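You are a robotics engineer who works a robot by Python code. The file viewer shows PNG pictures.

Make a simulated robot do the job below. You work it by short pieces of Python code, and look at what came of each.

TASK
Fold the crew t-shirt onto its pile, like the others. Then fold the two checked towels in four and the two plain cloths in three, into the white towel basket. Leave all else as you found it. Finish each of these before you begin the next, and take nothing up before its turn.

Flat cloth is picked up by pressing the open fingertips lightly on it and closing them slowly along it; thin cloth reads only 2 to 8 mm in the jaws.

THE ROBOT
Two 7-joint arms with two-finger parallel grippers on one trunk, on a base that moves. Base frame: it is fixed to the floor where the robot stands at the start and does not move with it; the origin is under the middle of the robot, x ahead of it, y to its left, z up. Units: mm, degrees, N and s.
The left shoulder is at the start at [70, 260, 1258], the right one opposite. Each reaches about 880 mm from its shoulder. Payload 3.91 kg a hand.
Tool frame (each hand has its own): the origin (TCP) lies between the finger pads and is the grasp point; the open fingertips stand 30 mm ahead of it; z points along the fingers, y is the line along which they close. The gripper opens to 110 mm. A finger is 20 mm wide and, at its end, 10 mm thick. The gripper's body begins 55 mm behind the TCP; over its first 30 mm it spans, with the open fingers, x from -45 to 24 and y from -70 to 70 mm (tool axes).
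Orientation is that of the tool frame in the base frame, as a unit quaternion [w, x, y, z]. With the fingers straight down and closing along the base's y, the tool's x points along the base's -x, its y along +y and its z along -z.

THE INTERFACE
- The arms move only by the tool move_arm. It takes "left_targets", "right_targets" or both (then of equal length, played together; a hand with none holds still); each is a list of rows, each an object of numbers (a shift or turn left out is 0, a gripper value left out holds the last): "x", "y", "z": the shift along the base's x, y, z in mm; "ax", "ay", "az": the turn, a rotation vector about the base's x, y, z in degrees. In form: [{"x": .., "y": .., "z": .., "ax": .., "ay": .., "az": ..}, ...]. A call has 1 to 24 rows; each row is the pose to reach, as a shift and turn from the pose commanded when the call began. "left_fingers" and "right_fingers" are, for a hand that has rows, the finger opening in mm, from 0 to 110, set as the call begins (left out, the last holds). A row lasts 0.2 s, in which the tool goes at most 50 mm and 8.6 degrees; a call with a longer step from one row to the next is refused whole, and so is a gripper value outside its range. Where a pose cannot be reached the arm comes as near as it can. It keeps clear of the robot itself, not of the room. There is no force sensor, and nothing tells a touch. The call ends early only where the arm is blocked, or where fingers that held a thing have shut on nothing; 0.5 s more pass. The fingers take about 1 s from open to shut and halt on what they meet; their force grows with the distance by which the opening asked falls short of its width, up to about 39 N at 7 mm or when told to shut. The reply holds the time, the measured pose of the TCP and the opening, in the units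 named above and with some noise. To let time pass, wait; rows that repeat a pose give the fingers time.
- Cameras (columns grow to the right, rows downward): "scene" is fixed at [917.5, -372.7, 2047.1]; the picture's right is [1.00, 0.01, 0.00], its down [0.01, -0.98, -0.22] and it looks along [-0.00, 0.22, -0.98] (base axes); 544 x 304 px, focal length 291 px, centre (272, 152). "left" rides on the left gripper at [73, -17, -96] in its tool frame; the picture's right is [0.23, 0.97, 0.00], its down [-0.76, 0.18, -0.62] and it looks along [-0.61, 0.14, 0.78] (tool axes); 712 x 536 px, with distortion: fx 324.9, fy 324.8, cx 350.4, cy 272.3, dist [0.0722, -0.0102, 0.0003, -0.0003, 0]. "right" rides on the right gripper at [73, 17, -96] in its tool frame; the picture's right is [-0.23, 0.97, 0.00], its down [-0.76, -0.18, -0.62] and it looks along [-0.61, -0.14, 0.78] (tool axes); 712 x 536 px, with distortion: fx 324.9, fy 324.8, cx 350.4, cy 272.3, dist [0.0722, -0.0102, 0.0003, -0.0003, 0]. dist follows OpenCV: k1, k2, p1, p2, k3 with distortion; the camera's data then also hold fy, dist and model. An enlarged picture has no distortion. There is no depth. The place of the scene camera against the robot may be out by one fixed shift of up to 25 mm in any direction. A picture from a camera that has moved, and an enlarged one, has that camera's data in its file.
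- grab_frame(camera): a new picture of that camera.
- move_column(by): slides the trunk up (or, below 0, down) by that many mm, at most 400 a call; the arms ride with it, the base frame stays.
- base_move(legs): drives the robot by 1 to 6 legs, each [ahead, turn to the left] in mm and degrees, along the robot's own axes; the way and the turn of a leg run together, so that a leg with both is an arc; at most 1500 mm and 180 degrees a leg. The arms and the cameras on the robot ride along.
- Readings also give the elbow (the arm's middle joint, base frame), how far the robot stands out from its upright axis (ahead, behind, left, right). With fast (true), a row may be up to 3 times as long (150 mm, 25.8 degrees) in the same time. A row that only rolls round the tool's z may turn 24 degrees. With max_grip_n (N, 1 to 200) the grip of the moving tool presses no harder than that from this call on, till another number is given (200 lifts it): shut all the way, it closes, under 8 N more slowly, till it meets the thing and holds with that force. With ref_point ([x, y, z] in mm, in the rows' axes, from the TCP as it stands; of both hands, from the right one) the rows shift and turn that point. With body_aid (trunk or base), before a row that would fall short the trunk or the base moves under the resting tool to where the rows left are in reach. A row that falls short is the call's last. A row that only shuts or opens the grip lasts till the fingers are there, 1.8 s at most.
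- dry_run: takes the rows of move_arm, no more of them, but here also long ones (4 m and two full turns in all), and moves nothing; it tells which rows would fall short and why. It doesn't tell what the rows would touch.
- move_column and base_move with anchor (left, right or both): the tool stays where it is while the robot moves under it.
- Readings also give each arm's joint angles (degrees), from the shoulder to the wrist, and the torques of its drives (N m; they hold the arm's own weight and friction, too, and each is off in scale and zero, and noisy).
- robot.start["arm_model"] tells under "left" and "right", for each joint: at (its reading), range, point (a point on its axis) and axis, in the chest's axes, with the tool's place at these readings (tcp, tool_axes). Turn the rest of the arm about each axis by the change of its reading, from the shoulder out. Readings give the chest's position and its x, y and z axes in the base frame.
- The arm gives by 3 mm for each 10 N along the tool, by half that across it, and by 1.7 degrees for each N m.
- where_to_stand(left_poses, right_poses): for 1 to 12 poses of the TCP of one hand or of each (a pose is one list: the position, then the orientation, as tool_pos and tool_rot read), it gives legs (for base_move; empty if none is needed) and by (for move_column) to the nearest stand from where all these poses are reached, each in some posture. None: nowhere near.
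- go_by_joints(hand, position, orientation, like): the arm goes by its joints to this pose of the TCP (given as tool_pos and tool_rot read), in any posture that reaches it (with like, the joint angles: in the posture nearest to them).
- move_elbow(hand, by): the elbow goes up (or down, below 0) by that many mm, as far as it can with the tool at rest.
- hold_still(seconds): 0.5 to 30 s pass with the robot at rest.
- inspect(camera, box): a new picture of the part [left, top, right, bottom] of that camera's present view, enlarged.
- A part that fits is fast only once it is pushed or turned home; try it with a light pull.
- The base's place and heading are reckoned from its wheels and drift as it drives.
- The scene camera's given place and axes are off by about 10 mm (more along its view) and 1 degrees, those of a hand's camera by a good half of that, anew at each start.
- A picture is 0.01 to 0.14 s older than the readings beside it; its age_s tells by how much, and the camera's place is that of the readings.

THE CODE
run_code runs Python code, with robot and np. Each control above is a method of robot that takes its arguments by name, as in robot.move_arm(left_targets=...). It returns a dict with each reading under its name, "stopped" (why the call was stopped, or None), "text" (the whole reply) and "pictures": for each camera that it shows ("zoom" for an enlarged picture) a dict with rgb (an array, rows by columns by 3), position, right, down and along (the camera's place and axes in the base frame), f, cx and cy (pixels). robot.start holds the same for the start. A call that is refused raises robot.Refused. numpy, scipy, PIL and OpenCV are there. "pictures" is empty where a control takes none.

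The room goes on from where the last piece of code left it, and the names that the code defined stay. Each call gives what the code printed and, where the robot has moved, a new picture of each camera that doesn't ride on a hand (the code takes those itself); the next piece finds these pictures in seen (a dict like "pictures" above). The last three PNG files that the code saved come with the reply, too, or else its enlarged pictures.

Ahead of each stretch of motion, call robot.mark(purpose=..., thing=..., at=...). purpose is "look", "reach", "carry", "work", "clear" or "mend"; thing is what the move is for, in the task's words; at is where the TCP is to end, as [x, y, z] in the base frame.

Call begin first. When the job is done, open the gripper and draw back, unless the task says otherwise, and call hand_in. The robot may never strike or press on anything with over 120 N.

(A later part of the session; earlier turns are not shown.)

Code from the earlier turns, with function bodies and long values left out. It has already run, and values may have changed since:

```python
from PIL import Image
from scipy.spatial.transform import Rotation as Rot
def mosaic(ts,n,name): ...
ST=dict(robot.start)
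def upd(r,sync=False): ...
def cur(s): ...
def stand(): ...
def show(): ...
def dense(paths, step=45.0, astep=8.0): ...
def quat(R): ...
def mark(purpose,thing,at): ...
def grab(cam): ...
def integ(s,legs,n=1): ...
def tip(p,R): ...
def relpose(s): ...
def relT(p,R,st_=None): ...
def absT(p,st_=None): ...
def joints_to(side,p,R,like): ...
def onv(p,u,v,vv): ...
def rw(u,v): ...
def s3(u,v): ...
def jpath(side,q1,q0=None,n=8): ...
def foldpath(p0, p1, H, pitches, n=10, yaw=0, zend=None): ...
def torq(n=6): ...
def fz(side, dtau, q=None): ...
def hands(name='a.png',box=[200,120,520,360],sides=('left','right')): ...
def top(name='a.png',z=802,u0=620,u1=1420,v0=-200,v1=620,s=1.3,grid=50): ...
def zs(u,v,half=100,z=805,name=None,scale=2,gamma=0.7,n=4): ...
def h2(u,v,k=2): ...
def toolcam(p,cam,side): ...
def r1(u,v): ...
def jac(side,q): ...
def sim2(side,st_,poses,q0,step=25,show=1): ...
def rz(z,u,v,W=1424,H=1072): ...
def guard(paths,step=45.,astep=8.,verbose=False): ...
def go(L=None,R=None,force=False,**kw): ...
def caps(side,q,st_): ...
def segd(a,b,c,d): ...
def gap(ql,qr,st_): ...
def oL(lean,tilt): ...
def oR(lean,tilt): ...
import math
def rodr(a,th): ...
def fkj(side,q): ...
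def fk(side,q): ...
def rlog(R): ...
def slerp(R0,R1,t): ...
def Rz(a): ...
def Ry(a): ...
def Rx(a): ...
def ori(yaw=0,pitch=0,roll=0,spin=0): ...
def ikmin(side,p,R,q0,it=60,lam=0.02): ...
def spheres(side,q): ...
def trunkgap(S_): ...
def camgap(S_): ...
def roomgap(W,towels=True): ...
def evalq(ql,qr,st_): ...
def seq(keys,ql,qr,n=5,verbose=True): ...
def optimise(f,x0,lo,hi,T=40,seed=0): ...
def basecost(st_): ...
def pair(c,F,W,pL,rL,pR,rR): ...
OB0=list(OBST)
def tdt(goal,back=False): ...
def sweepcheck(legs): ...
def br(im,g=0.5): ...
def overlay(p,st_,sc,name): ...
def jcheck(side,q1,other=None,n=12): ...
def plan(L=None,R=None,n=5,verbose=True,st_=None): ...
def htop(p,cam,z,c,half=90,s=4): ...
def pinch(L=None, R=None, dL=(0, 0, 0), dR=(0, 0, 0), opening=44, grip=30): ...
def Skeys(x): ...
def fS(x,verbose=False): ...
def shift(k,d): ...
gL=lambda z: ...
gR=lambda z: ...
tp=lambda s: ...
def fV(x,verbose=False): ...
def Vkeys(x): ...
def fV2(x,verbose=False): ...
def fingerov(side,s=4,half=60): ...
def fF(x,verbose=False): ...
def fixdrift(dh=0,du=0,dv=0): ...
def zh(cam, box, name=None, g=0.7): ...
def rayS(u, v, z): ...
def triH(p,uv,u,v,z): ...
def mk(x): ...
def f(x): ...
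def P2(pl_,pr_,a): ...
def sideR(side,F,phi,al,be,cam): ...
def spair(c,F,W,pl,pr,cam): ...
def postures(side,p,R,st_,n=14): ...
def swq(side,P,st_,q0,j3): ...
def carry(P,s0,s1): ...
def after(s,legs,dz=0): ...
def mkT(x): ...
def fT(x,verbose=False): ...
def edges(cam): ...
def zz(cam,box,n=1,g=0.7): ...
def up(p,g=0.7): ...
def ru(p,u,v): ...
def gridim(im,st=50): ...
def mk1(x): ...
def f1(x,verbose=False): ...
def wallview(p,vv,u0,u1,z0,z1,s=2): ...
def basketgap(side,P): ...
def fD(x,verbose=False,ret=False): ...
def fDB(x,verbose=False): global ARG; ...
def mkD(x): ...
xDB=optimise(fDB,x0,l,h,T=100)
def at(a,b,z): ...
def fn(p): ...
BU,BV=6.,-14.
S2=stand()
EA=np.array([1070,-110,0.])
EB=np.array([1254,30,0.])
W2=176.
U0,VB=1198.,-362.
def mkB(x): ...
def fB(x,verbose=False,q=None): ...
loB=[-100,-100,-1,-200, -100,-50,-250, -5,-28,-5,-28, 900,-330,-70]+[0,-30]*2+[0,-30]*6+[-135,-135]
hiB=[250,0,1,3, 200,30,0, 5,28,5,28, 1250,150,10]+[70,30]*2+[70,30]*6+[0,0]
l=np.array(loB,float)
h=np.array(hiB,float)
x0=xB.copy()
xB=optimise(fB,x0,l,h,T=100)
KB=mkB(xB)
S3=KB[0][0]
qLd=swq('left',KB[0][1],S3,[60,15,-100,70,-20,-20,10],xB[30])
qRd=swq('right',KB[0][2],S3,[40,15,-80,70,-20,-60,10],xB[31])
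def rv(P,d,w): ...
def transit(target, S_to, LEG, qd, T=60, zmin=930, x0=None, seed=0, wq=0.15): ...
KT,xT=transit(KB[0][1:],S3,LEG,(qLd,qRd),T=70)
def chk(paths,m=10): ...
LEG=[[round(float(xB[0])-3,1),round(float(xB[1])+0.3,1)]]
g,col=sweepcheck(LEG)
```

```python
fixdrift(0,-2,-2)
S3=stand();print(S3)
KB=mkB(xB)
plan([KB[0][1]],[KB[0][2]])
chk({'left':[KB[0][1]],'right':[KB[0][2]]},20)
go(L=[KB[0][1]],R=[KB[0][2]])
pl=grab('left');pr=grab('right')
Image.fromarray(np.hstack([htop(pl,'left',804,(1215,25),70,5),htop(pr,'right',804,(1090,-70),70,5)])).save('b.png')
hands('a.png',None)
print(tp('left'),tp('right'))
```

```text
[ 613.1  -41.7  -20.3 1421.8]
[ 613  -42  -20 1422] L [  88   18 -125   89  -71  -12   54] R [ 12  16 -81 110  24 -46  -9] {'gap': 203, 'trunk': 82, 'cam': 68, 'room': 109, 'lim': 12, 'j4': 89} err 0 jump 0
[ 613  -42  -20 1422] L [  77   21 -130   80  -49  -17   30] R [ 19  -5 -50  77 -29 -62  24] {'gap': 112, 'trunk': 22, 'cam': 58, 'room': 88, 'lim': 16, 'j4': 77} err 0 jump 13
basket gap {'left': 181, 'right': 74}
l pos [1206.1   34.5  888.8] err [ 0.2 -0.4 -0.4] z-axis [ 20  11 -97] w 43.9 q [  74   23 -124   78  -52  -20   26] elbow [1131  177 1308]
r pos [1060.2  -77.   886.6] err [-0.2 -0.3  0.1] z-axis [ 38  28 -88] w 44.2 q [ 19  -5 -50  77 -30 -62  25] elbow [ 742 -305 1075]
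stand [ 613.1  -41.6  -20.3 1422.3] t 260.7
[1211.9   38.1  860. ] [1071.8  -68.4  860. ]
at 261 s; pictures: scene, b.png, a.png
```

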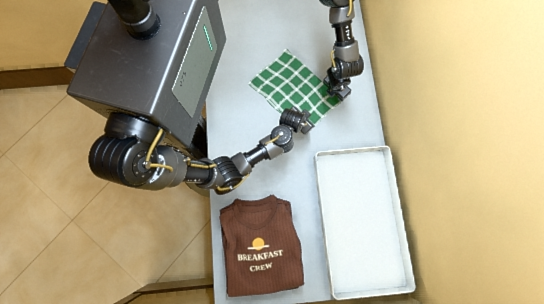

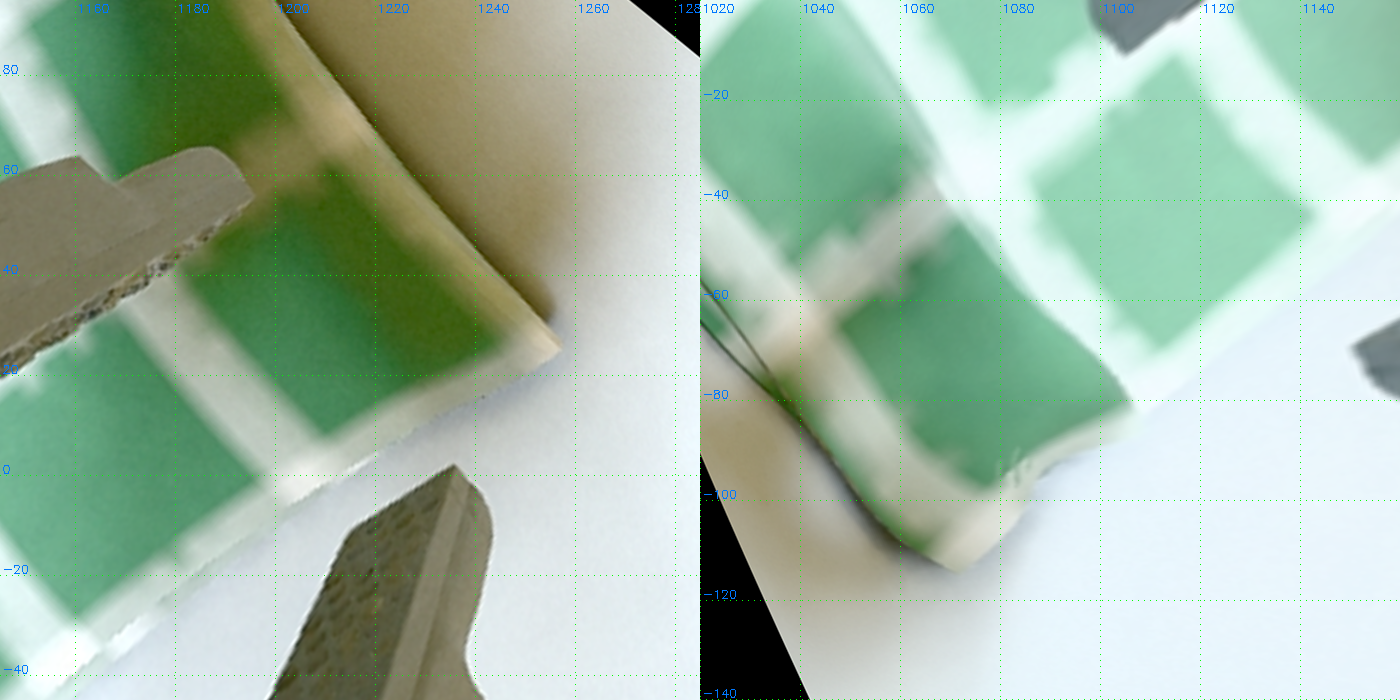

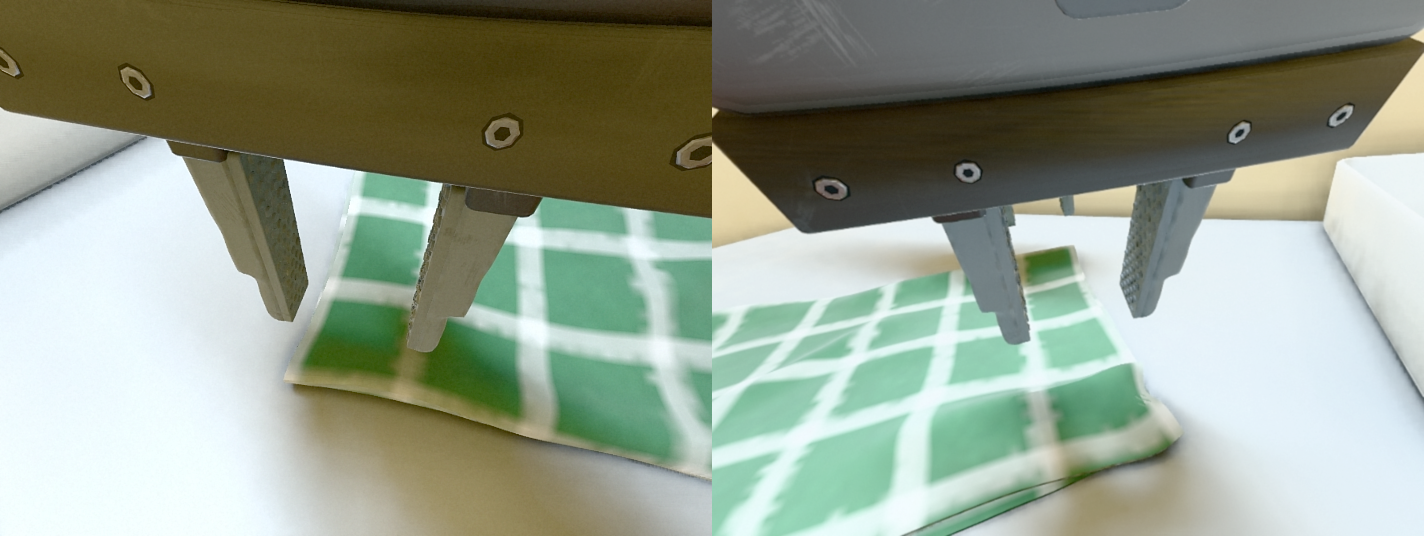

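```python
fe=(EB-EA)/np.linalg.norm(EB-EA);ne=Rz(90)@fe;F2=math.degrees(math.atan2(fe[1],fe[0]))-90
PL=tip((1212,38,801.3),ori(F2,0,13,-90));PR=tip((1072,-68,803.3),ori(F2,0,26,90))
go(L=[(PL[0]+[0,0,10],PL[1]),PL],R=[(PR[0]+[0,0,10],PR[1]),PR],step=25)
hands('a.png')
```

```text
l pos [1206.6   33.1  833.5] err [-0.  -0.8  3. ] z-axis [ 18  13 -97] w 43.9 q [  67   18 -125   64  -48  -16   21] elbow [1112  150 1264]
r pos [1062.1  -75.8  833.5] err [0.6 0.2 3.2] z-axis [ 36  26 -90] w 44.2 q [ 21  -6 -54  64 -23 -53  21] elbow [ 755 -298 1081]
stand [ 613.1  -41.6  -20.3 1422.6] t 261.7
at 262 s; pictures: scene, a.png
```

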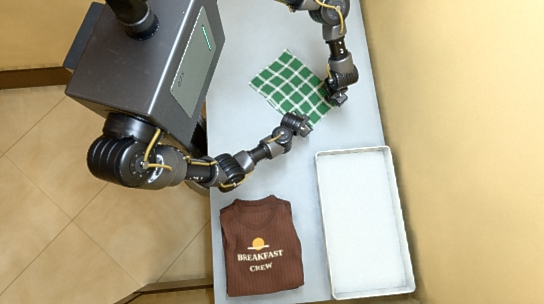

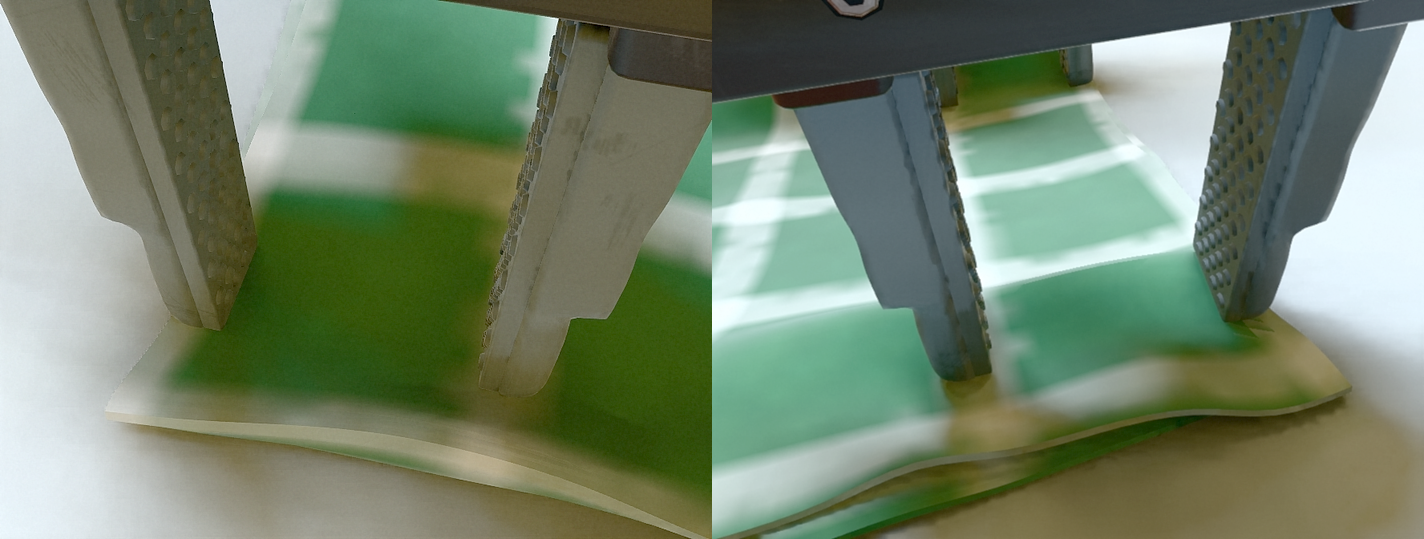

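```python
pinch(True,True,ne*18,ne*18,opening=44,grip=30)
hands('a.png')
```

```text
l pos [1196.3   46.8  833.6] err [ 0.6 -1.4  3.1] z-axis [ 18  14 -97] w 2.3 q [  67   20 -125   69  -48  -19   22] elbow [1113  166 1266]
r pos [1051.7  -61.3  833.6] err [1.1 0.3 3.3] z-axis [ 35  27 -90] w 3.7 q [ 20  -7 -56  66 -22 -54  22] elbow [ 749 -292 1078]
stand [ 613.1  -41.7  -20.3 1422.3] t 266.4
at 266 s; pictures: scene, a.png
```

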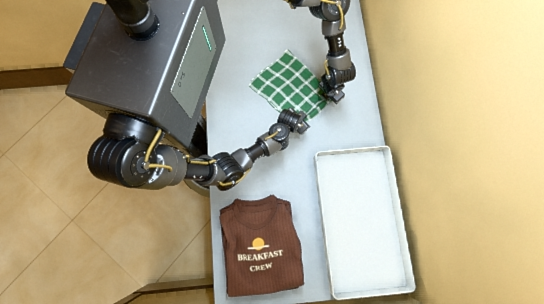

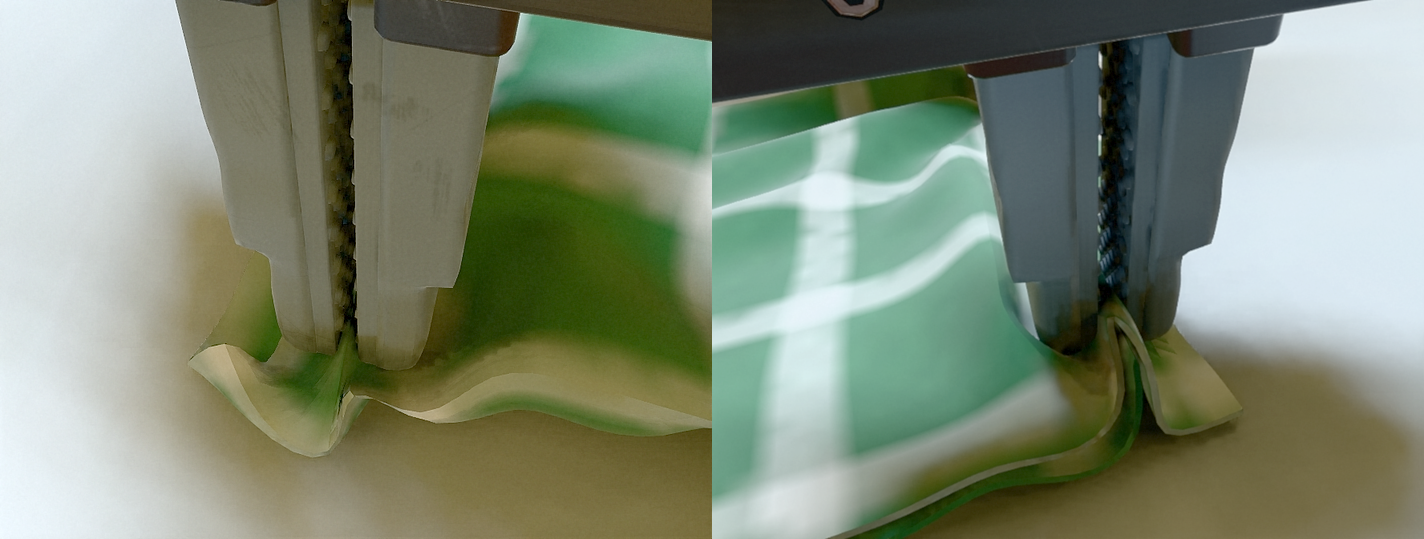

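```python
mark('carry','green checked towel',[1200,-360,900])
Ls=[(cur('left')[0]+[0,0,20],cur('left')[1]),(cur('left')[0]+ne*22+[0,0,65],cur('left')[1])]
Rs=[(cur('right')[0]+[0,0,20],cur('right')[1]),(cur('right')[0]+ne*22+[0,0,65],cur('right')[1])]
go(L=Ls,R=Rs,step=22,max_grip_n=200)
hands('a.png',[130,150,600,500])
```

```text
l pos [1182.6   65.6  895.7] err [ 0.2 -0.1  0.2] z-axis [ 18  14 -97] w 2.3 q [  74   27 -122   86  -56  -23   28] elbow [1130  207 1311]
r pos [1037.6  -44.8  895.2] err [ 0.3 -0.7 -0.1] z-axis [ 34  27 -90] w 3.7 q [ 18  -7 -52  80 -30 -67  28] elbow [ 736 -287 1072]
stand [ 613.1  -41.6  -20.3 1421.3] t 267.8
at 268 s; pictures: scene, a.png
```

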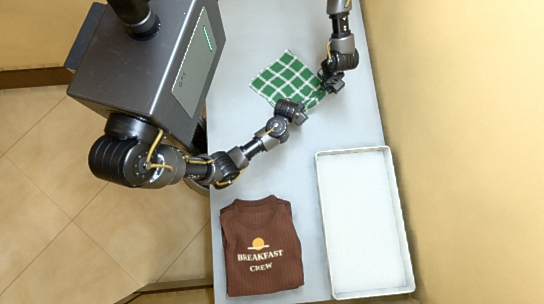

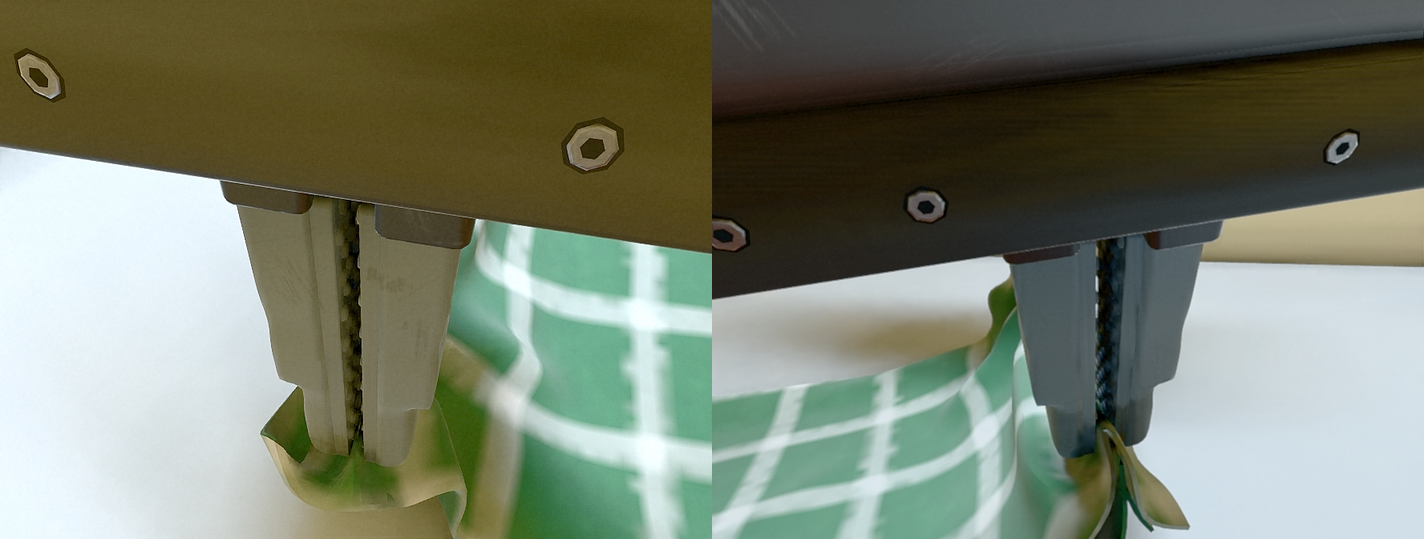

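```python
hands('a.png',None)
zl=zz('left',[230,280,560,530]);zr=zz('right',[230,280,560,530])
Image.fromarray(np.hstack([up(zl,.6),up(zr,.6)])).save('b.png')
```

```text
at 268 s; pictures: a.png, b.png
```

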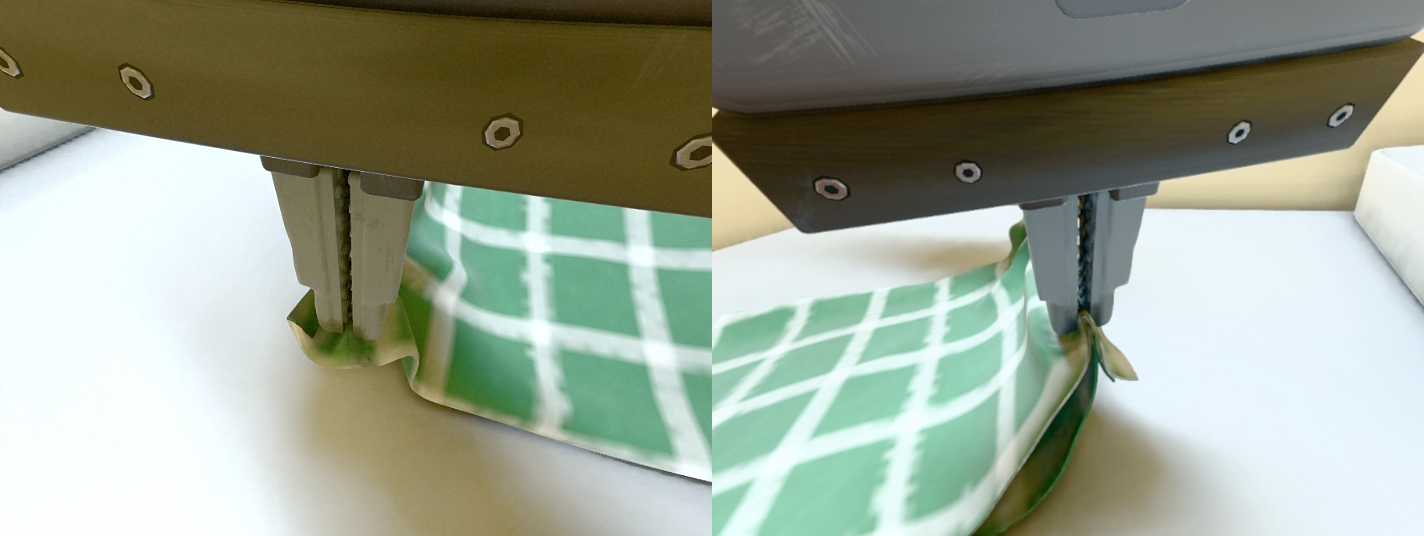

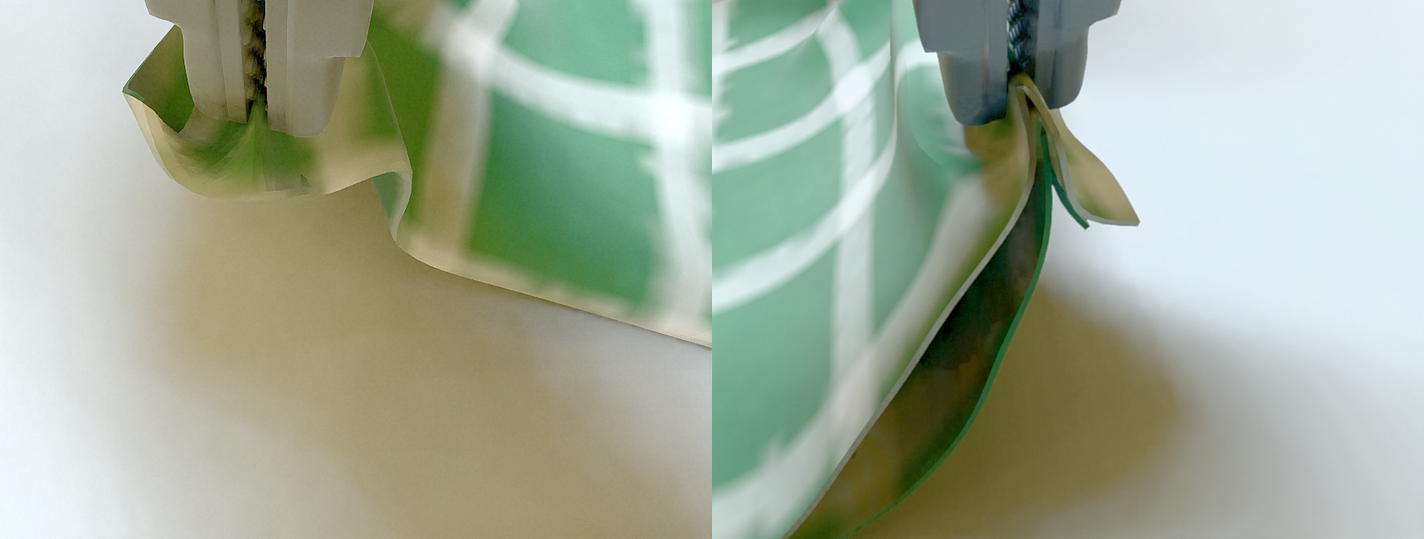

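```python
OBST=[OB0[1],([835,-540,850],[150,180,45])]
def mkC(x,start=0):
    s3=stand();s4=s3+[0,0,0,x[0]];c=(tp('left')+tp('right'))/2;c[2]=0
    Hh=pair((x[1],x[2],1195),x[3],W2,*x[4:8])
    K=[(s3,cur('left'),cur('right')),(s3,*pair(c+ne*80+[0,0,1030],(F2+x[3])/2-x[24],W2,*x[20:24])),(s3,*Hh),(s4,*(carry(P,s3,s4) for P in Hh))]
    K=[(s3,cur('left'),cur('right')),K[1],(s3,*Hh),(s4,*Hh)] if ANCH else K
    return K+[(s4,*pair((U0-40,VB,1190),0,W2,*x[8:12])),(s4,*pair((U0+165,VB,806+125),0,W2,*x[12:16])),(s4,*pair((U0+54,VB,824),0,W2,*x[16:20]))]
def fC(x,verbose=False):
    K=mkC(x);c,out=seq(K,np.array(ST['left_joint angles']),np.array(ST['right_joint angles']),n=4,verbose=verbose)
    c+=0.03*abs(x[0])+0.04*np.abs(x[[5,7,9,11,13,15,17,19]]).sum()+0.25*(abs(x[16]-48)+abs(x[18]-48))+0.04*(abs(x[8]-x[10])+abs(x[12]-x[14]))
    for ql,qr in out: c+=sum(3*max(0,-5-q[1]) for q in (ql,qr))
    g=[min(basketgap('left',k[1]),basketgap('right',k[2])) for k in K[-2:]]
    c+=3*sum(max(0,16-a) for a in g)
    if verbose: print('basket gaps',np.round(g))
    return c
ANCH=False
x0=np.r_[xB[6],xB[11:30],(xB[7:11]+xB[14:18])/2,0]
loC=[-250,900,-330,-70]+[0,-30]*10+[-25];hiC=[0,1250,150,10]+[70,30]*10+[25]
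xC=optimise(fC,x0,loC,hiC,T=60);print(np.round(xC).astype(int).tolist());fC(xC,True)
```

```text
evals 2490 cost 50.7
[-151, 1201, -43, 6, 0, -8, 57, 16, 35, -30, 66, 30, 61, -28, 61, -1, 35, -9, 45, 0, 7, -6, 37, 30, -2]
[ 613  -42  -20 1421] L [  74   28 -123   86  -55  -23   28] R [ 18  -7 -53  79 -29 -67  28] {'gap': 105, 'trunk': 12, 'cam': 54, 'room': 131, 'lim': 15, 'j4': 79} err 0 jump 0
[ 613  -42  -20 1421] L [  90   64 -115  128  -61  -18   56] R [ 40  -1 -86 107 -22 -80  21] {'gap': 121, 'trunk': 25, 'cam': 36, 'room': 123, 'lim': 16, 'j4': 88} err 0 jump 12
[ 613  -42  -20 1421] L [ 108   45 -105  110  -76   12   92] R [ 49   2 -45 101 -56 -58  -4] {'gap': 148, 'trunk': 49, 'cam': 36, 'room': 152, 'lim': 8, 'j4': 100} err 0 jump 13
[ 613  -42  -20 1271] L [ 108   45 -105  110  -76   12   92] R [ 49   2 -45 101 -56 -58  -4] {'gap': 149, 'trunk': 59, 'cam': 55, 'room': 82, 'lim': 8, 'j4': 100} err 0 jump 0
[ 613  -42  -20 1271] L [116   9 -96 107 -68 -19 109] R [ 56  36 -14 100 -76  -9  -4] {'gap': 153, 'trunk': 75, 'cam': 67, 'room': 39, 'lim': 8, 'j4': 100} err 0 jump 13
[ 613  -42  -20 1271] L [  86    5 -130   69  -10  -44   59] R [ 51   9 -37  53 -18 -29 -51] {'gap': 145, 'trunk': 73, 'cam': 84, 'room': 38, 'lim': 16, 'j4': 52} err 0 jump 20
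[ 613  -42  -20 1271] L [  75   -5 -108   57  -52  -37   75] R [ 40  16 -35  67 -30 -41 -44] {'gap': 105, 'trunk': 50, 'cam': 78, 'room': 48, 'lim': 18, 'j4': 57} err 0 jump 12
basket gaps [34. 16.]
at 268 s; pictures: none, as the robot has not moved
```

```python
def mkC(x):
    s3=stand();s4=s3+[0,0,0,x[0]];c=(tp('left')+tp('right'))/2;c[2]=0
    Hh=pair((x[1],x[2],1195),x[3],W2,*x[4:8]);M=pair(c+ne*60+[0,0,1040],(F2+x[3])/2-x[24],W2,*x[20:24])
    K=[(s3,cur('left'),cur('right')),(s3,*M),(s3,*Hh)]
    B=pair((U0-40,VB,1190),0,W2,*x[8:12])
    K+=[(s4,*Hh),(s4,*B)]
    return K+[(s4,*pair((U0+165,VB,806+125),0,W2,*x[12:16])),(s4,*pair((U0+54,VB,824),0,W2,*x[16:20]))]
x0=xC.copy();x0[1:4]=[1150,-200,-5];x0[4:8]=[20,-20,60,25]
xC=optimise(fC,x0,loC,hiC,T=80);print(np.round(xC).astype(int).tolist());fC(xC,True)
```

```text
evals 3111 cost 56.1
[-127, 1207, -289, -13, 13, -15, 63, 23, 33, -30, 70, 28, 62, -28, 63, -2, 35, -9, 45, -2, 0, -2, 37, 28, -13]
[ 613  -42  -20 1421] L [  74   28 -123   86  -55  -23   28] R [ 18  -7 -53  79 -29 -67  28] {'gap': 105, 'trunk': 12, 'cam': 54, 'room': 131, 'lim': 15, 'j4': 79} err 0 jump 0
[ 613  -42  -20 1421] L [  92   56 -113  123  -69  -10   65] R [ 36  -1 -75 108 -32 -80  17] {'gap': 118, 'trunk': 24, 'cam': 34, 'room': 129, 'lim': 14, 'j4': 88} err 0 jump 10
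[ 613  -42  -20 1421] L [ 102   15 -100   85  -66    2   77] R [ 39  27 -29 110 -49 -43  -9] {'gap': 152, 'trunk': 62, 'cam': 35, 'room': 102, 'lim': 14, 'j4': 84} err 0 jump 16
[ 613  -42  -20 1295] L [114  14 -96  79 -75  14  76] R [ 60  27 -30 113 -75 -42  21] {'gap': 154, 'trunk': 85, 'cam': 71, 'room': 76, 'lim': 8, 'j4': 78} err 0 jump 8
[ 613  -42  -20 1295] L [112  10 -94 106 -70 -21 108] R [ 49  38 -17 104 -65 -10  -8] {'gap': 154, 'trunk': 78, 'cam': 82, 'room': 35, 'lim': 11, 'j4': 88} err 0 jump 9
[ 613  -42  -20 1295] L [  82    5 -130   66   -5  -44   55] R [ 50   8 -38  50 -12 -24 -54] {'gap': 144, 'trunk': 72, 'cam': 87, 'room': 38, 'lim': 16, 'j4': 49} err 0 jump 22
[ 613  -42  -20 1295] L [  71   -5 -105   54  -49  -39   69] R [ 39  15 -37  64 -25 -40 -48] {'gap': 99, 'trunk': 48, 'cam': 80, 'room': 54, 'lim': 18, 'j4': 53} err 0 jump 12
basket gaps [33. 16.]
at 268 s; pictures: none, as the robot has not moved
```

```python
def mkC(x):
    s3=stand();s4=s3+[0,0,0,x[0]];c=(tp('left')+tp('right'))/2;c[2]=0
    Hh=pair((x[1],x[2],1205),x[3],W2,*x[4:8]);M=pair(c+ne*60+[0,0,1040],(F2+x[3])/2-x[24],W2,*x[20:24])
    B=pair((U0-22,VB,1128-x[0]),0,W2,*x[8:12])
    K=[(s3,cur('left'),cur('right')),(s3,*M),(s3,*Hh),(s3,*B),(s4,*(carry(P,s3,s4) for P in B))]
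    return K+[(s4,*pair((U0+160,VB,806+125),0,W2,*x[12:16])),(s4,*pair((U0+54,VB,824),0,W2,*x[16:20]))]
x0=xC.copy();x0[1:4]=[1170,-60,-15];x0[4:8]=[5,-8,57,16]
loC=[-220,1000,-80,-70]+[0,-30]*10+[-25];hiC=[-80,1250,150,10]+[70,30]*10+[25]
xC=optimise(fC,x0,loC,hiC,T=80);print(np.round(xC).astype(int).tolist());fC(xC,True)
```

```text
evals 3484 cost 47.6
[-167, 1237, -48, -2, 32, -8, 68, 30, 39, -28, 40, 20, 62, -18, 61, -4, 34, -10, 44, -1, 6, -4, 48, 27, -8]
[ 613  -42  -20 1421] L [  74   28 -123   86  -55  -23   28] R [ 18  -7 -53  79 -29 -67  28] {'gap': 105, 'trunk': 12, 'cam': 54, 'room': 131, 'lim': 15, 'j4': 79} err 0 jump 0
[ 613  -42  -20 1421] L [  91   60 -113  127  -65  -16   64] R [  57   -3 -107  108   -8  -81   26] {'gap': 119, 'trunk': 31, 'cam': 37, 'room': 130, 'lim': 17, 'j4': 88} err 0 jump 14
[ 613  -42  -20 1421] L [ 108   45 -106  125  -76  -25   95] R [  82   15 -104  100   -1  -35   12] {'gap': 151, 'trunk': 61, 'cam': 46, 'room': 159, 'lim': 8, 'j4': 99} err 0 jump 14
[ 613  -42  -20 1421] L [110   7 -97 105 -71 -28 108] R [ 109   43 -104   94  -43   10   32] {'gap': 154, 'trunk': 74, 'cam': 89, 'room': 115, 'lim': 8, 'j4': 94} err 0 jump 14
[ 613  -42  -20 1254] L [110   7 -97 105 -71 -28 108] R [ 109   43 -104   94  -43   10   32] {'gap': 156, 'trunk': 74, 'cam': 110, 'room': 40, 'lim': 12, 'j4': 94} err 0 jump 0
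[ 613  -42  -20 1254] L [  88   -1 -125   67  -31  -49   72] R [  80   17 -111   59   -8  -23   16] {'gap': 118, 'trunk': 62, 'cam': 91, 'room': 35, 'lim': 17, 'j4': 58} err 0 jump 15
[ 613  -42  -20 1254] L [  78   -5 -110   60  -54  -33   79] R [  77   24 -113   71  -18  -23   20] {'gap': 102, 'trunk': 51, 'cam': 92, 'room': 69, 'lim': 18, 'j4': 59} err 0 jump 7
basket gaps [39. 16.]
at 268 s; pictures: none, as the robot has not moved
```

```python
KC=mkC(xC)
mark('carry','green checked towel',(KC[3][1][0]+KC[3][2][0])/2)
go(L=[k[1] for k in KC[1:4]],R=[k[2] for k in KC[1:4]],step=32,astep=7)
hands('a.png',None)
```

```text
right q min [  20.   -5. -107.   84.  -43.  -81.   13.] max [109.  43. -59. 110.  -1.  10.  34.] end [ 109.   43. -105.   95.  -43.   10.   32.] elbow [ 743. -629. 1075.] [ 919. -302. 1511.]
GUARD ['right elbow v -629..-302']
Traceback (most recent call last):
  File "code157", line 3, in <module>
    go(L=[k[1] for k in KC[1:4]],R=[k[2] for k in KC[1:4]],step=32,astep=7)
    ~~^^^^^^^^^^^^^^^^^^^^^^^^^^^^^^^^^^^^^^^^^^^^^^^^^^^^^^^^^^^^^^^^^^^^^
  File "code62", line 24, in go
    if not force and not kw.get('dry'): raise RuntimeError('guard')
                                        ^^^^^^^^^^^^^^^^^^^^^^^^^^^
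RuntimeError: guard
at 268 s; pictures: none, as the robot has not moved
```

```python
def elb(side,q,st_): return absT(fk(side,q)[2][3],st_)
def fC(x,verbose=False):
    K=mkC(x);c,out=seq(K,np.array(ST['left_joint angles']),np.array(ST['right_joint angles']),n=4,verbose=verbose)
    c+=0.03*abs(x[0])+0.04*np.abs(x[[5,7,9,11,13,15,17,19]]).sum()+0.25*(abs(x[16]-48)+abs(x[18]-48))+0.04*(abs(x[8]-x[10])+abs(x[12]-x[14]))
    for ql,qr in out: c+=sum(3*max(0,-5-q[1]) for q in (ql,qr))
    g=[min(basketgap('left',k[1]),basketgap('right',k[2])) for k in K[-2:]]
    c+=3*sum(max(0,16-a) for a in g)
    E=np.array([elb('right',o[1],k[0]) for o,k in zip(out,K)]);c+=0.4*np.maximum(0,-560-E[:,1]).sum()
    if verbose: print('basket gaps',np.round(g),'right elbow',np.round(E).astype(int).tolist())
    return c
x0=xC.copy();x0[0]=-140;x0[4:8]=[10,-8,60,18];x0[8:12]=[35,-28,62,25];x0[20:24]=[3,-4,37,28]
xC=optimise(fC,x0,loC,hiC,T=90);print(np.round(xC).astype(int).tolist());fC(xC,True)
```

```text
evals 3675 cost 49.7
[-124, 1219, -58, -6, 9, -8, 57, 17, 36, -30, 66, 24, 63, -27, 63, -1, 33, -10, 45, 0, 0, -21, 41, 28, -11]
[ 613  -42  -20 1421] L [  74   28 -123   86  -55  -23   28] R [ 18  -7 -53  79 -29 -67  28] {'gap': 105, 'trunk': 12, 'cam': 54, 'room': 131, 'lim': 15, 'j4': 79} err 0 jump 0
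[ 613  -42  -20 1421] L [  87   69 -110  117  -54    3   47] R [ 43   1 -86 108 -23 -78  19] {'gap': 131, 'trunk': 27, 'cam': 37, 'room': 104, 'lim': 19, 'j4': 88} err 0 jump 10
[ 613  -42  -20 1421] L [ 108   43 -103  107  -76    5   79] R [ 45  -2 -41 103 -55 -72  -3] {'gap': 147, 'trunk': 47, 'cam': 33, 'room': 132, 'lim': 8, 'j4': 103} err 0 jump 13
[ 613  -42  -20 1421] L [104  10 -98 106 -65 -31 103] R [ 43  27  -6  99 -74 -21 -18] {'gap': 153, 'trunk': 63, 'cam': 50, 'room': 76, 'lim': 10, 'j4': 98} err 0 jump 14
[ 613  -42  -20 1298] L [104  10 -98 106 -65 -31 103] R [ 43  27  -6  99 -74 -21 -18] {'gap': 157, 'trunk': 80, 'cam': 92, 'room': 55, 'lim': 10, 'j4': 98} err 0 jump 0
[ 613  -42  -20 1298] L [  82    3 -132   66   -6  -46   57] R [ 46   5 -26  51 -14 -26 -66] {'gap': 143, 'trunk': 67, 'cam': 84, 'room': 44, 'lim': 15, 'j4': 50} err 0 jump 19
[ 613  -42  -20 1298] L [  71   -5 -106   53  -48  -35   69] R [ 35  10 -24  63 -26 -41 -60] {'gap': 110, 'trunk': 49, 'cam': 82, 'room': 45, 'lim': 18, 'j4': 52} err 0 jump 12
basket gaps [32. 16.] right elbow [[737, -289, 1073], [842, -375, 1147], [867, -374, 1172], [765, -556, 1193], [765, -556, 1070], [854, -429, 1054], [792, -445, 1007]]
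at 268 s; pictures: none, as the robot has not moved
```

```python
KC=mkC(xC)
mark('carry','green checked towel',(KC[3][1][0]+KC[3][2][0])/2)
go(L=[k[1] for k in KC[1:4]],R=[k[2] for k in KC[1:4]],step=32,astep=7)
hands('a.png',None)
```

```text
l pos [1160.2 -264.6 1272.5] err [-0.7 -5.6 -0.2] z-axis [ 51 -50 -71] w 2.3 q [ 107    8 -103  105  -61  -29  105] elbow [1118   78 1528]
r pos [1150.7 -466.9 1261.6] err [-0.3 -4.5 -1. ] z-axis [ 83  42 -37] w 3.7 q [ 43  30 -10  99 -70 -18 -17] elbow [ 757 -569 1203]
stand [ 613.1  -41.6  -20.3 1421.7] t 275.0
at 275 s; pictures: scene, a.png
```

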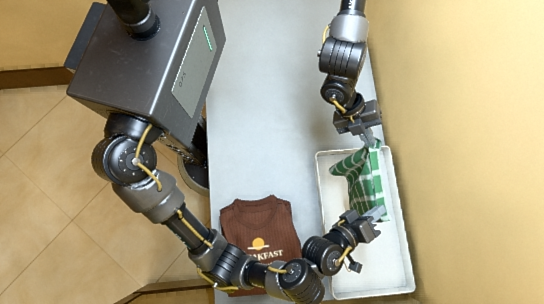

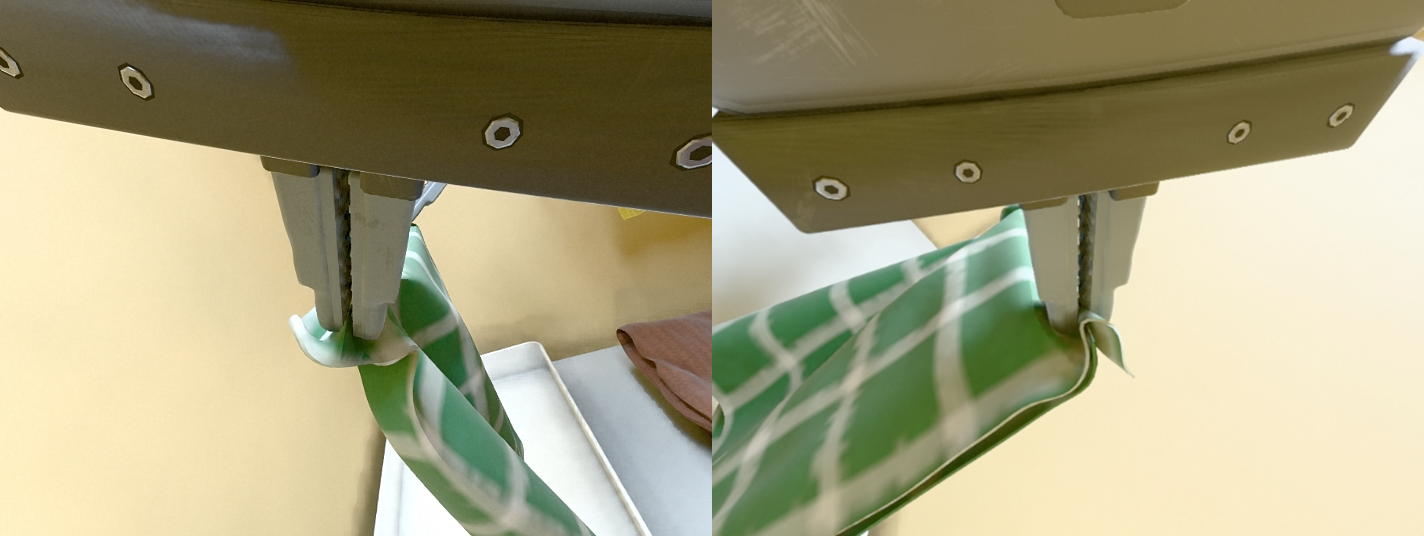

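```python
Image.fromarray(zs(1200,-380,230,z=950,scale=2.2)).save('b.png')
hands('a.png',None)
r=grab('scene');print({k:v for k,v in robot.grab_frame(camera='left').items() if k in('t','left_width','right_width','left_tool_pos','right_tool_pos')})
```

```text
{}
at 278 s; pictures: b.png, a.png
```

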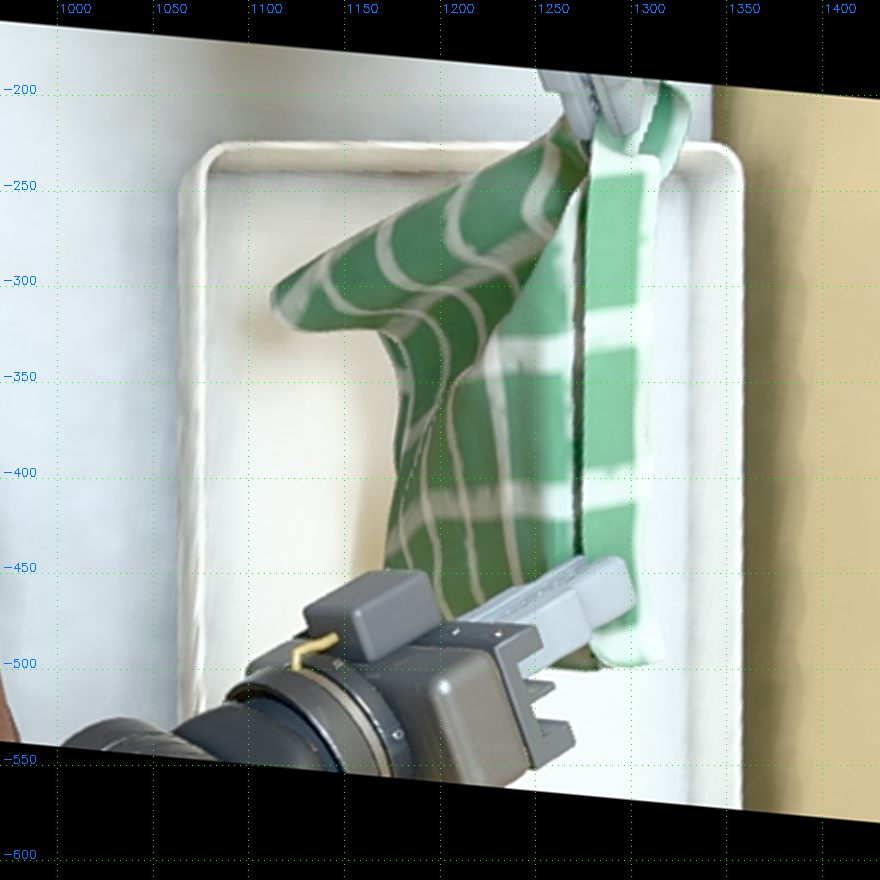

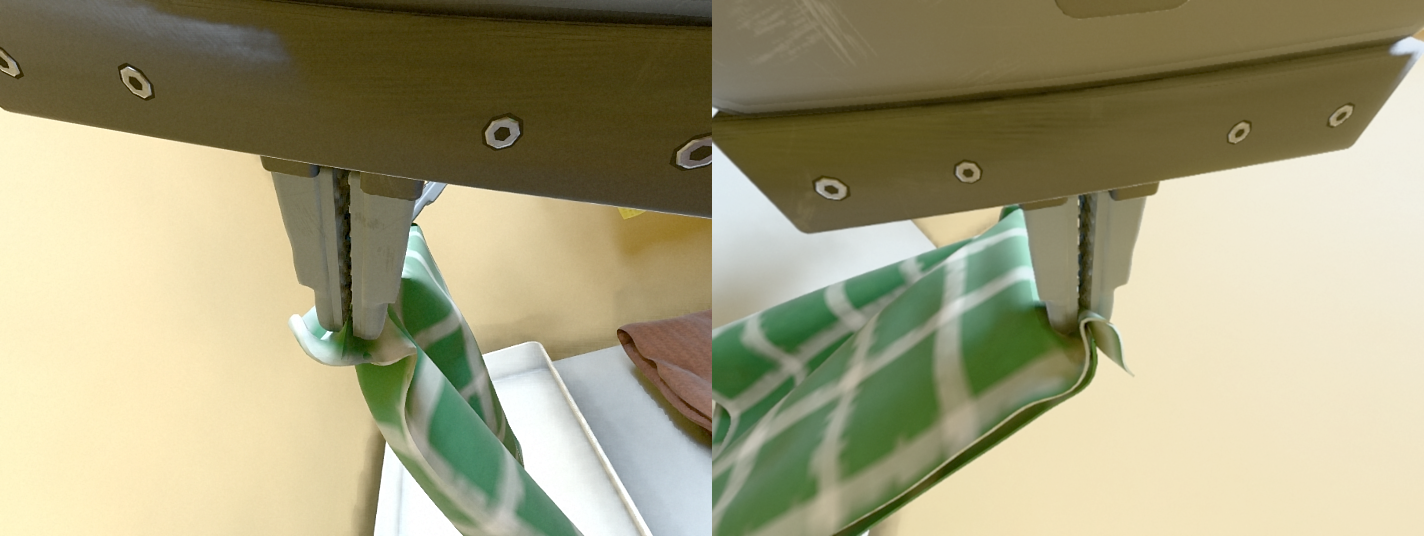

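```python
r=upd(robot.dry_run(left_targets=[{'x':0}]));show()
def mkC(x):
    s3=stand();s4=after(s3,[(x[1],x[2])],x[0]);s3b=np.r_[s4[:3],s3[3]]
    B=pair((U0-22,VB,1128-x[0]),0,W2,*x[8:12])
    K=[(s3,cur('left'),cur('right')),(s3,*(carry(P,s3b,s3) for P in B)),(s3b,*B),(s4,*(carry(P,s3b,s4) for P in B))]
    return K+[(s4,*pair((U0+160,VB,806+125),0,W2,*x[12:16])),(s4,*pair((U0+54,VB,824),0,W2,*x[16:20]))]
def fC(x,verbose=False):
    K=mkC(x);c,out=seq(K,np.array(ST['left_joint angles']),np.array(ST['right_joint angles']),n=4,verbose=verbose)
    c+=basecost(K[-1][0])+0.02*abs(x[0])+0.02*abs(x[1])+0.1*abs(x[2])+0.5*(abs(x[9]-13)+abs(x[13]-13))+0.25*abs(x[17]-13)+0.25*(abs(x[11]-26)+abs(x[15]-26))+0.12*abs(x[19]-26)+0.25*(abs(x[16]-48)+abs(x[18]-48))+0.04*(abs(x[8]-x[10])+abs(x[12]-x[14]))
    for ql,qr in out: c+=sum(3*max(0,-5-q[1]) for q in (ql,qr))
    g=[min(basketgap('left',k[1]),basketgap('right',k[2])) for k in K[-2:]]
    c+=3*sum(max(0,16-a) for a in g)
    E=np.array([elb('right',o[1],k[0]) for o,k in zip(out,K)]);c+=0.4*np.maximum(0,-570-E[:,1]).sum()
    if verbose: print('basket gaps',np.round(g),'right elbow',np.round(E).astype(int).tolist())
    return c
loC=[-260,-60,-45,0]+[0,-30]*8;hiC=[-60,120,25,1]+[80,35]*8
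for sd,(d,t) in enumerate(((0,0),(0,-15))):
    x0=np.array([-130,d,t,0,0,0,0,0, 40,5,60,25, 55,5,60,20, 45,5,45,15],float)
    xx=optimise(fC,x0,loC,hiC,T=60,seed=sd);print(np.round(xx).astype(int).tolist());fC(xx,True)
    if sd==0: xC=xx
    else: xC2=xx
```

```text
l pos [1160.2 -264.6 1272.5] err [-0.7 -5.6 -0.2] z-axis [ 51 -50 -71] w 2.3 q [ 107    8 -103  105  -61  -29  105] elbow [1118   78 1528]
r pos [1150.7 -466.9 1261.6] err [-0.3 -4.5 -1. ] z-axis [ 83  42 -37] w 3.7 q [ 43  30 -10  99 -70 -18 -17] elbow [ 757 -569 1203]
stand [ 613.1  -41.6  -20.3 1421.7] t 275.0
evals 3295 cost 47.8
[-172, -4, -6, 0, 0, 29, 24, -30, 24, -15, 63, 26, 54, -4, 65, 3, 36, -4, 45, 20]
[ 613  -42  -20 1422] L [ 107    9 -103  106  -61  -29  105] R [ 43  30 -10 100 -69 -19 -17] {'gap': 157, 'trunk': 78, 'cam': 94, 'room': 75, 'lim': 14, 'j4': 99} err 0 jump 0
[ 613  -42  -20 1422] L [ 116    8 -101   94  -76   -3  109] R [ 57  23 -18  89 -76 -18 -14] {'gap': 155, 'trunk': 74, 'cam': 94, 'room': 78, 'lim': 8, 'j4': 88} err 0 jump 6
[ 610  -40  -26 1422] L [ 116    8 -101   94  -76   -3  109] R [ 57  23 -18  89 -76 -18 -14] {'gap': 154, 'trunk': 74, 'cam': 95, 'room': 75, 'lim': 7, 'j4': 88} err 0 jump 0
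[ 610  -40  -26 1249] L [ 116    8 -101   94  -76   -3  109] R [ 57  23 -18  89 -76 -18 -14] {'gap': 155, 'trunk': 74, 'cam': 95, 'room': 51, 'lim': 8, 'j4': 88} err 0 jump 0
[ 610  -40  -26 1249] L [  92   -5 -128   59  -57  -34   93] R [ 56   1 -35  41 -21 -18 -58] {'gap': 99, 'trunk': 54, 'cam': 88, 'room': 44, 'lim': 10, 'j4': 40} err 0 jump 20
[ 610  -40  -26 1249] L [  84   -5 -123   64  -59  -28   98] R [ 56   8 -32  32 -51 -14 -54] {'gap': 114, 'trunk': 53, 'cam': 97, 'room': 69, 'lim': 17, 'j4': 31} err 0 jump 8
basket gaps [55. 16.] right elbow [[757, -569, 1201], [832, -550, 1258], [773, -569, 1258], [773, -569, 1085], [854, -442, 1058], [835, -480, 1061]]
evals 3278 cost 47.6
[-159, -2, -6, 0, 2, 25, 15, 15, 17, -12, 62, 26, 52, -5, 64, 3, 35, -6, 45, 20]
[ 613  -42  -20 1422] L [ 107    9 -103  106  -61  -29  105] R [ 43  30 -10 100 -69 -19 -17] {'gap': 157, 'trunk': 78, 'cam': 94, 'room': 75, 'lim': 14, 'j4': 99} err 0 jump 0
[ 613  -42  -20 1422] L [ 114    7 -101   87  -76    5  105] R [ 56  24 -17  89 -76 -18 -14] {'gap': 154, 'trunk': 71, 'cam': 94, 'room': 78, 'lim': 8, 'j4': 86} err 0 jump 9
[ 611  -41  -26 1422] L [ 114    7 -101   87  -76    5  105] R [ 56  24 -17  89 -76 -18 -14] {'gap': 154, 'trunk': 71, 'cam': 95, 'room': 75, 'lim': 8, 'j4': 86} err 0 jump 0
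[ 611  -41  -26 1263] L [ 114    7 -101   87  -76    5  105] R [ 56  24 -17  89 -76 -18 -14] {'gap': 154, 'trunk': 71, 'cam': 95, 'room': 51, 'lim': 8, 'j4': 86} err 0 jump 0
[ 611  -41  -26 1263] L [  91   -5 -129   58  -54  -32   92] R [ 55   2 -35  41 -21 -18 -58] {'gap': 102, 'trunk': 54, 'cam': 88, 'room': 43, 'lim': 11, 'j4': 40} err 0 jump 20
[ 611  -41  -26 1263] L [  83   -5 -124   63  -56  -27   97] R [ 54   8 -32  32 -49 -14 -55] {'gap': 118, 'trunk': 53, 'cam': 97, 'room': 69, 'lim': 18, 'j4': 32} err 0 jump 8
basket gaps [55. 17.] right elbow [[757, -569, 1201], [825, -552, 1250], [773, -570, 1250], [773, -570, 1092], [856, -442, 1068], [834, -480, 1065]]
at 278 s; pictures: scene
```

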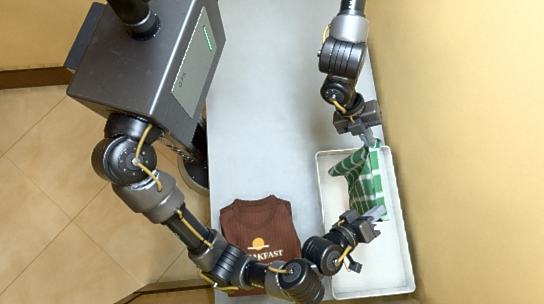

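```python
l=np.array(loC,float);h=np.array(hiC,float);l[1:3]=0;h[1:3]=1e-6;x0=xC2.copy();x0[1:3]=0
xC=optimise(fC,x0,l,h,T=50);print(np.round(xC).astype(int).tolist());fC(xC,True)
```

```text
evals 2808 cost 52.8
[-180, 0, 0, 0, 33, 6, 0, 34, 35, -16, 76, 26, 48, -12, 67, 9, 23, -12, 45, 26]
[ 613  -42  -20 1422] L [ 107    9 -103  106  -61  -29  105] R [ 43  30 -10 100 -69 -19 -17] {'gap': 157, 'trunk': 78, 'cam': 94, 'room': 75, 'lim': 14, 'j4': 99} err 0 jump 0
[ 613  -42  -20 1422] L [ 117   -1 -101   94  -76  -12  111] R [ 43  30  -7 102 -66 -15 -20] {'gap': 155, 'trunk': 55, 'cam': 94, 'room': 75, 'lim': 8, 'j4': 94} err 0 jump 4
[ 613  -42  -20 1422] L [ 117   -1 -101   94  -76  -12  111] R [ 43  30  -7 102 -66 -15 -20] {'gap': 155, 'trunk': 55, 'cam': 97, 'room': 75, 'lim': 8, 'j4': 94} err 0 jump 0
[ 613  -42  -20 1241] L [ 117   -1 -101   94  -76  -12  111] R [ 43  30  -7 102 -66 -15 -20] {'gap': 155, 'trunk': 55, 'cam': 97, 'room': 52, 'lim': 8, 'j4': 94} err 0 jump 0
[ 613  -42  -20 1241] L [  92   -5 -124   59  -46  -28   81] R [ 49   9 -23  53 -29 -21 -60] {'gap': 136, 'trunk': 53, 'cam': 91, 'room': 43, 'lim': 13, 'j4': 52} err 0 jump 17
[ 613  -42  -20 1241] L [  85   -5 -117   59  -51  -13   84] R [ 51  15 -21  39 -60 -16 -53] {'gap': 144, 'trunk': 53, 'cam': 96, 'room': 61, 'lim': 18, 'j4': 39} err 0 jump 8
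basket gaps [53. 16.] right elbow [[757, -569, 1201], [758, -570, 1204], [758, -570, 1204], [758, -570, 1023], [855, -462, 1019], [843, -500, 1033]]
at 278 s; pictures: none, as the robot has not moved
```

```python
KC=mkC(xC)
mark('work','green checked towel',(KC[-1][1][0]+KC[-1][2][0])/2)
go(L=[KC[1][1]],R=[KC[1][2]],step=15,astep=4,quiet=True)
r=upd(robot.move_column(by=float(round(xC[0]))),True);show()
Image.fromarray(zs(1200,-380,230,z=830,scale=2.2)).save('b.png')
hands('a.png',None)
```

```text
l pos [1159.8 -266.5 1152.8] err [0. 0. 0.] z-axis [ 55 -27 -79] w 2.3 q [ 120   -2 -106   94  -71   -9  112] elbow [1063   25 1424]
r pos [1149.6 -463.4 1135.9] err [0. 0. 0.] z-axis [ 87  44 -22] w 3.7 q [ 44  30  -6 102 -67 -15 -21] elbow [ 759 -568 1025]
stand [ 613.1  -41.6  -20.3 1242.5] t 282.9
at 283 s; pictures: scene, b.png, a.png
```

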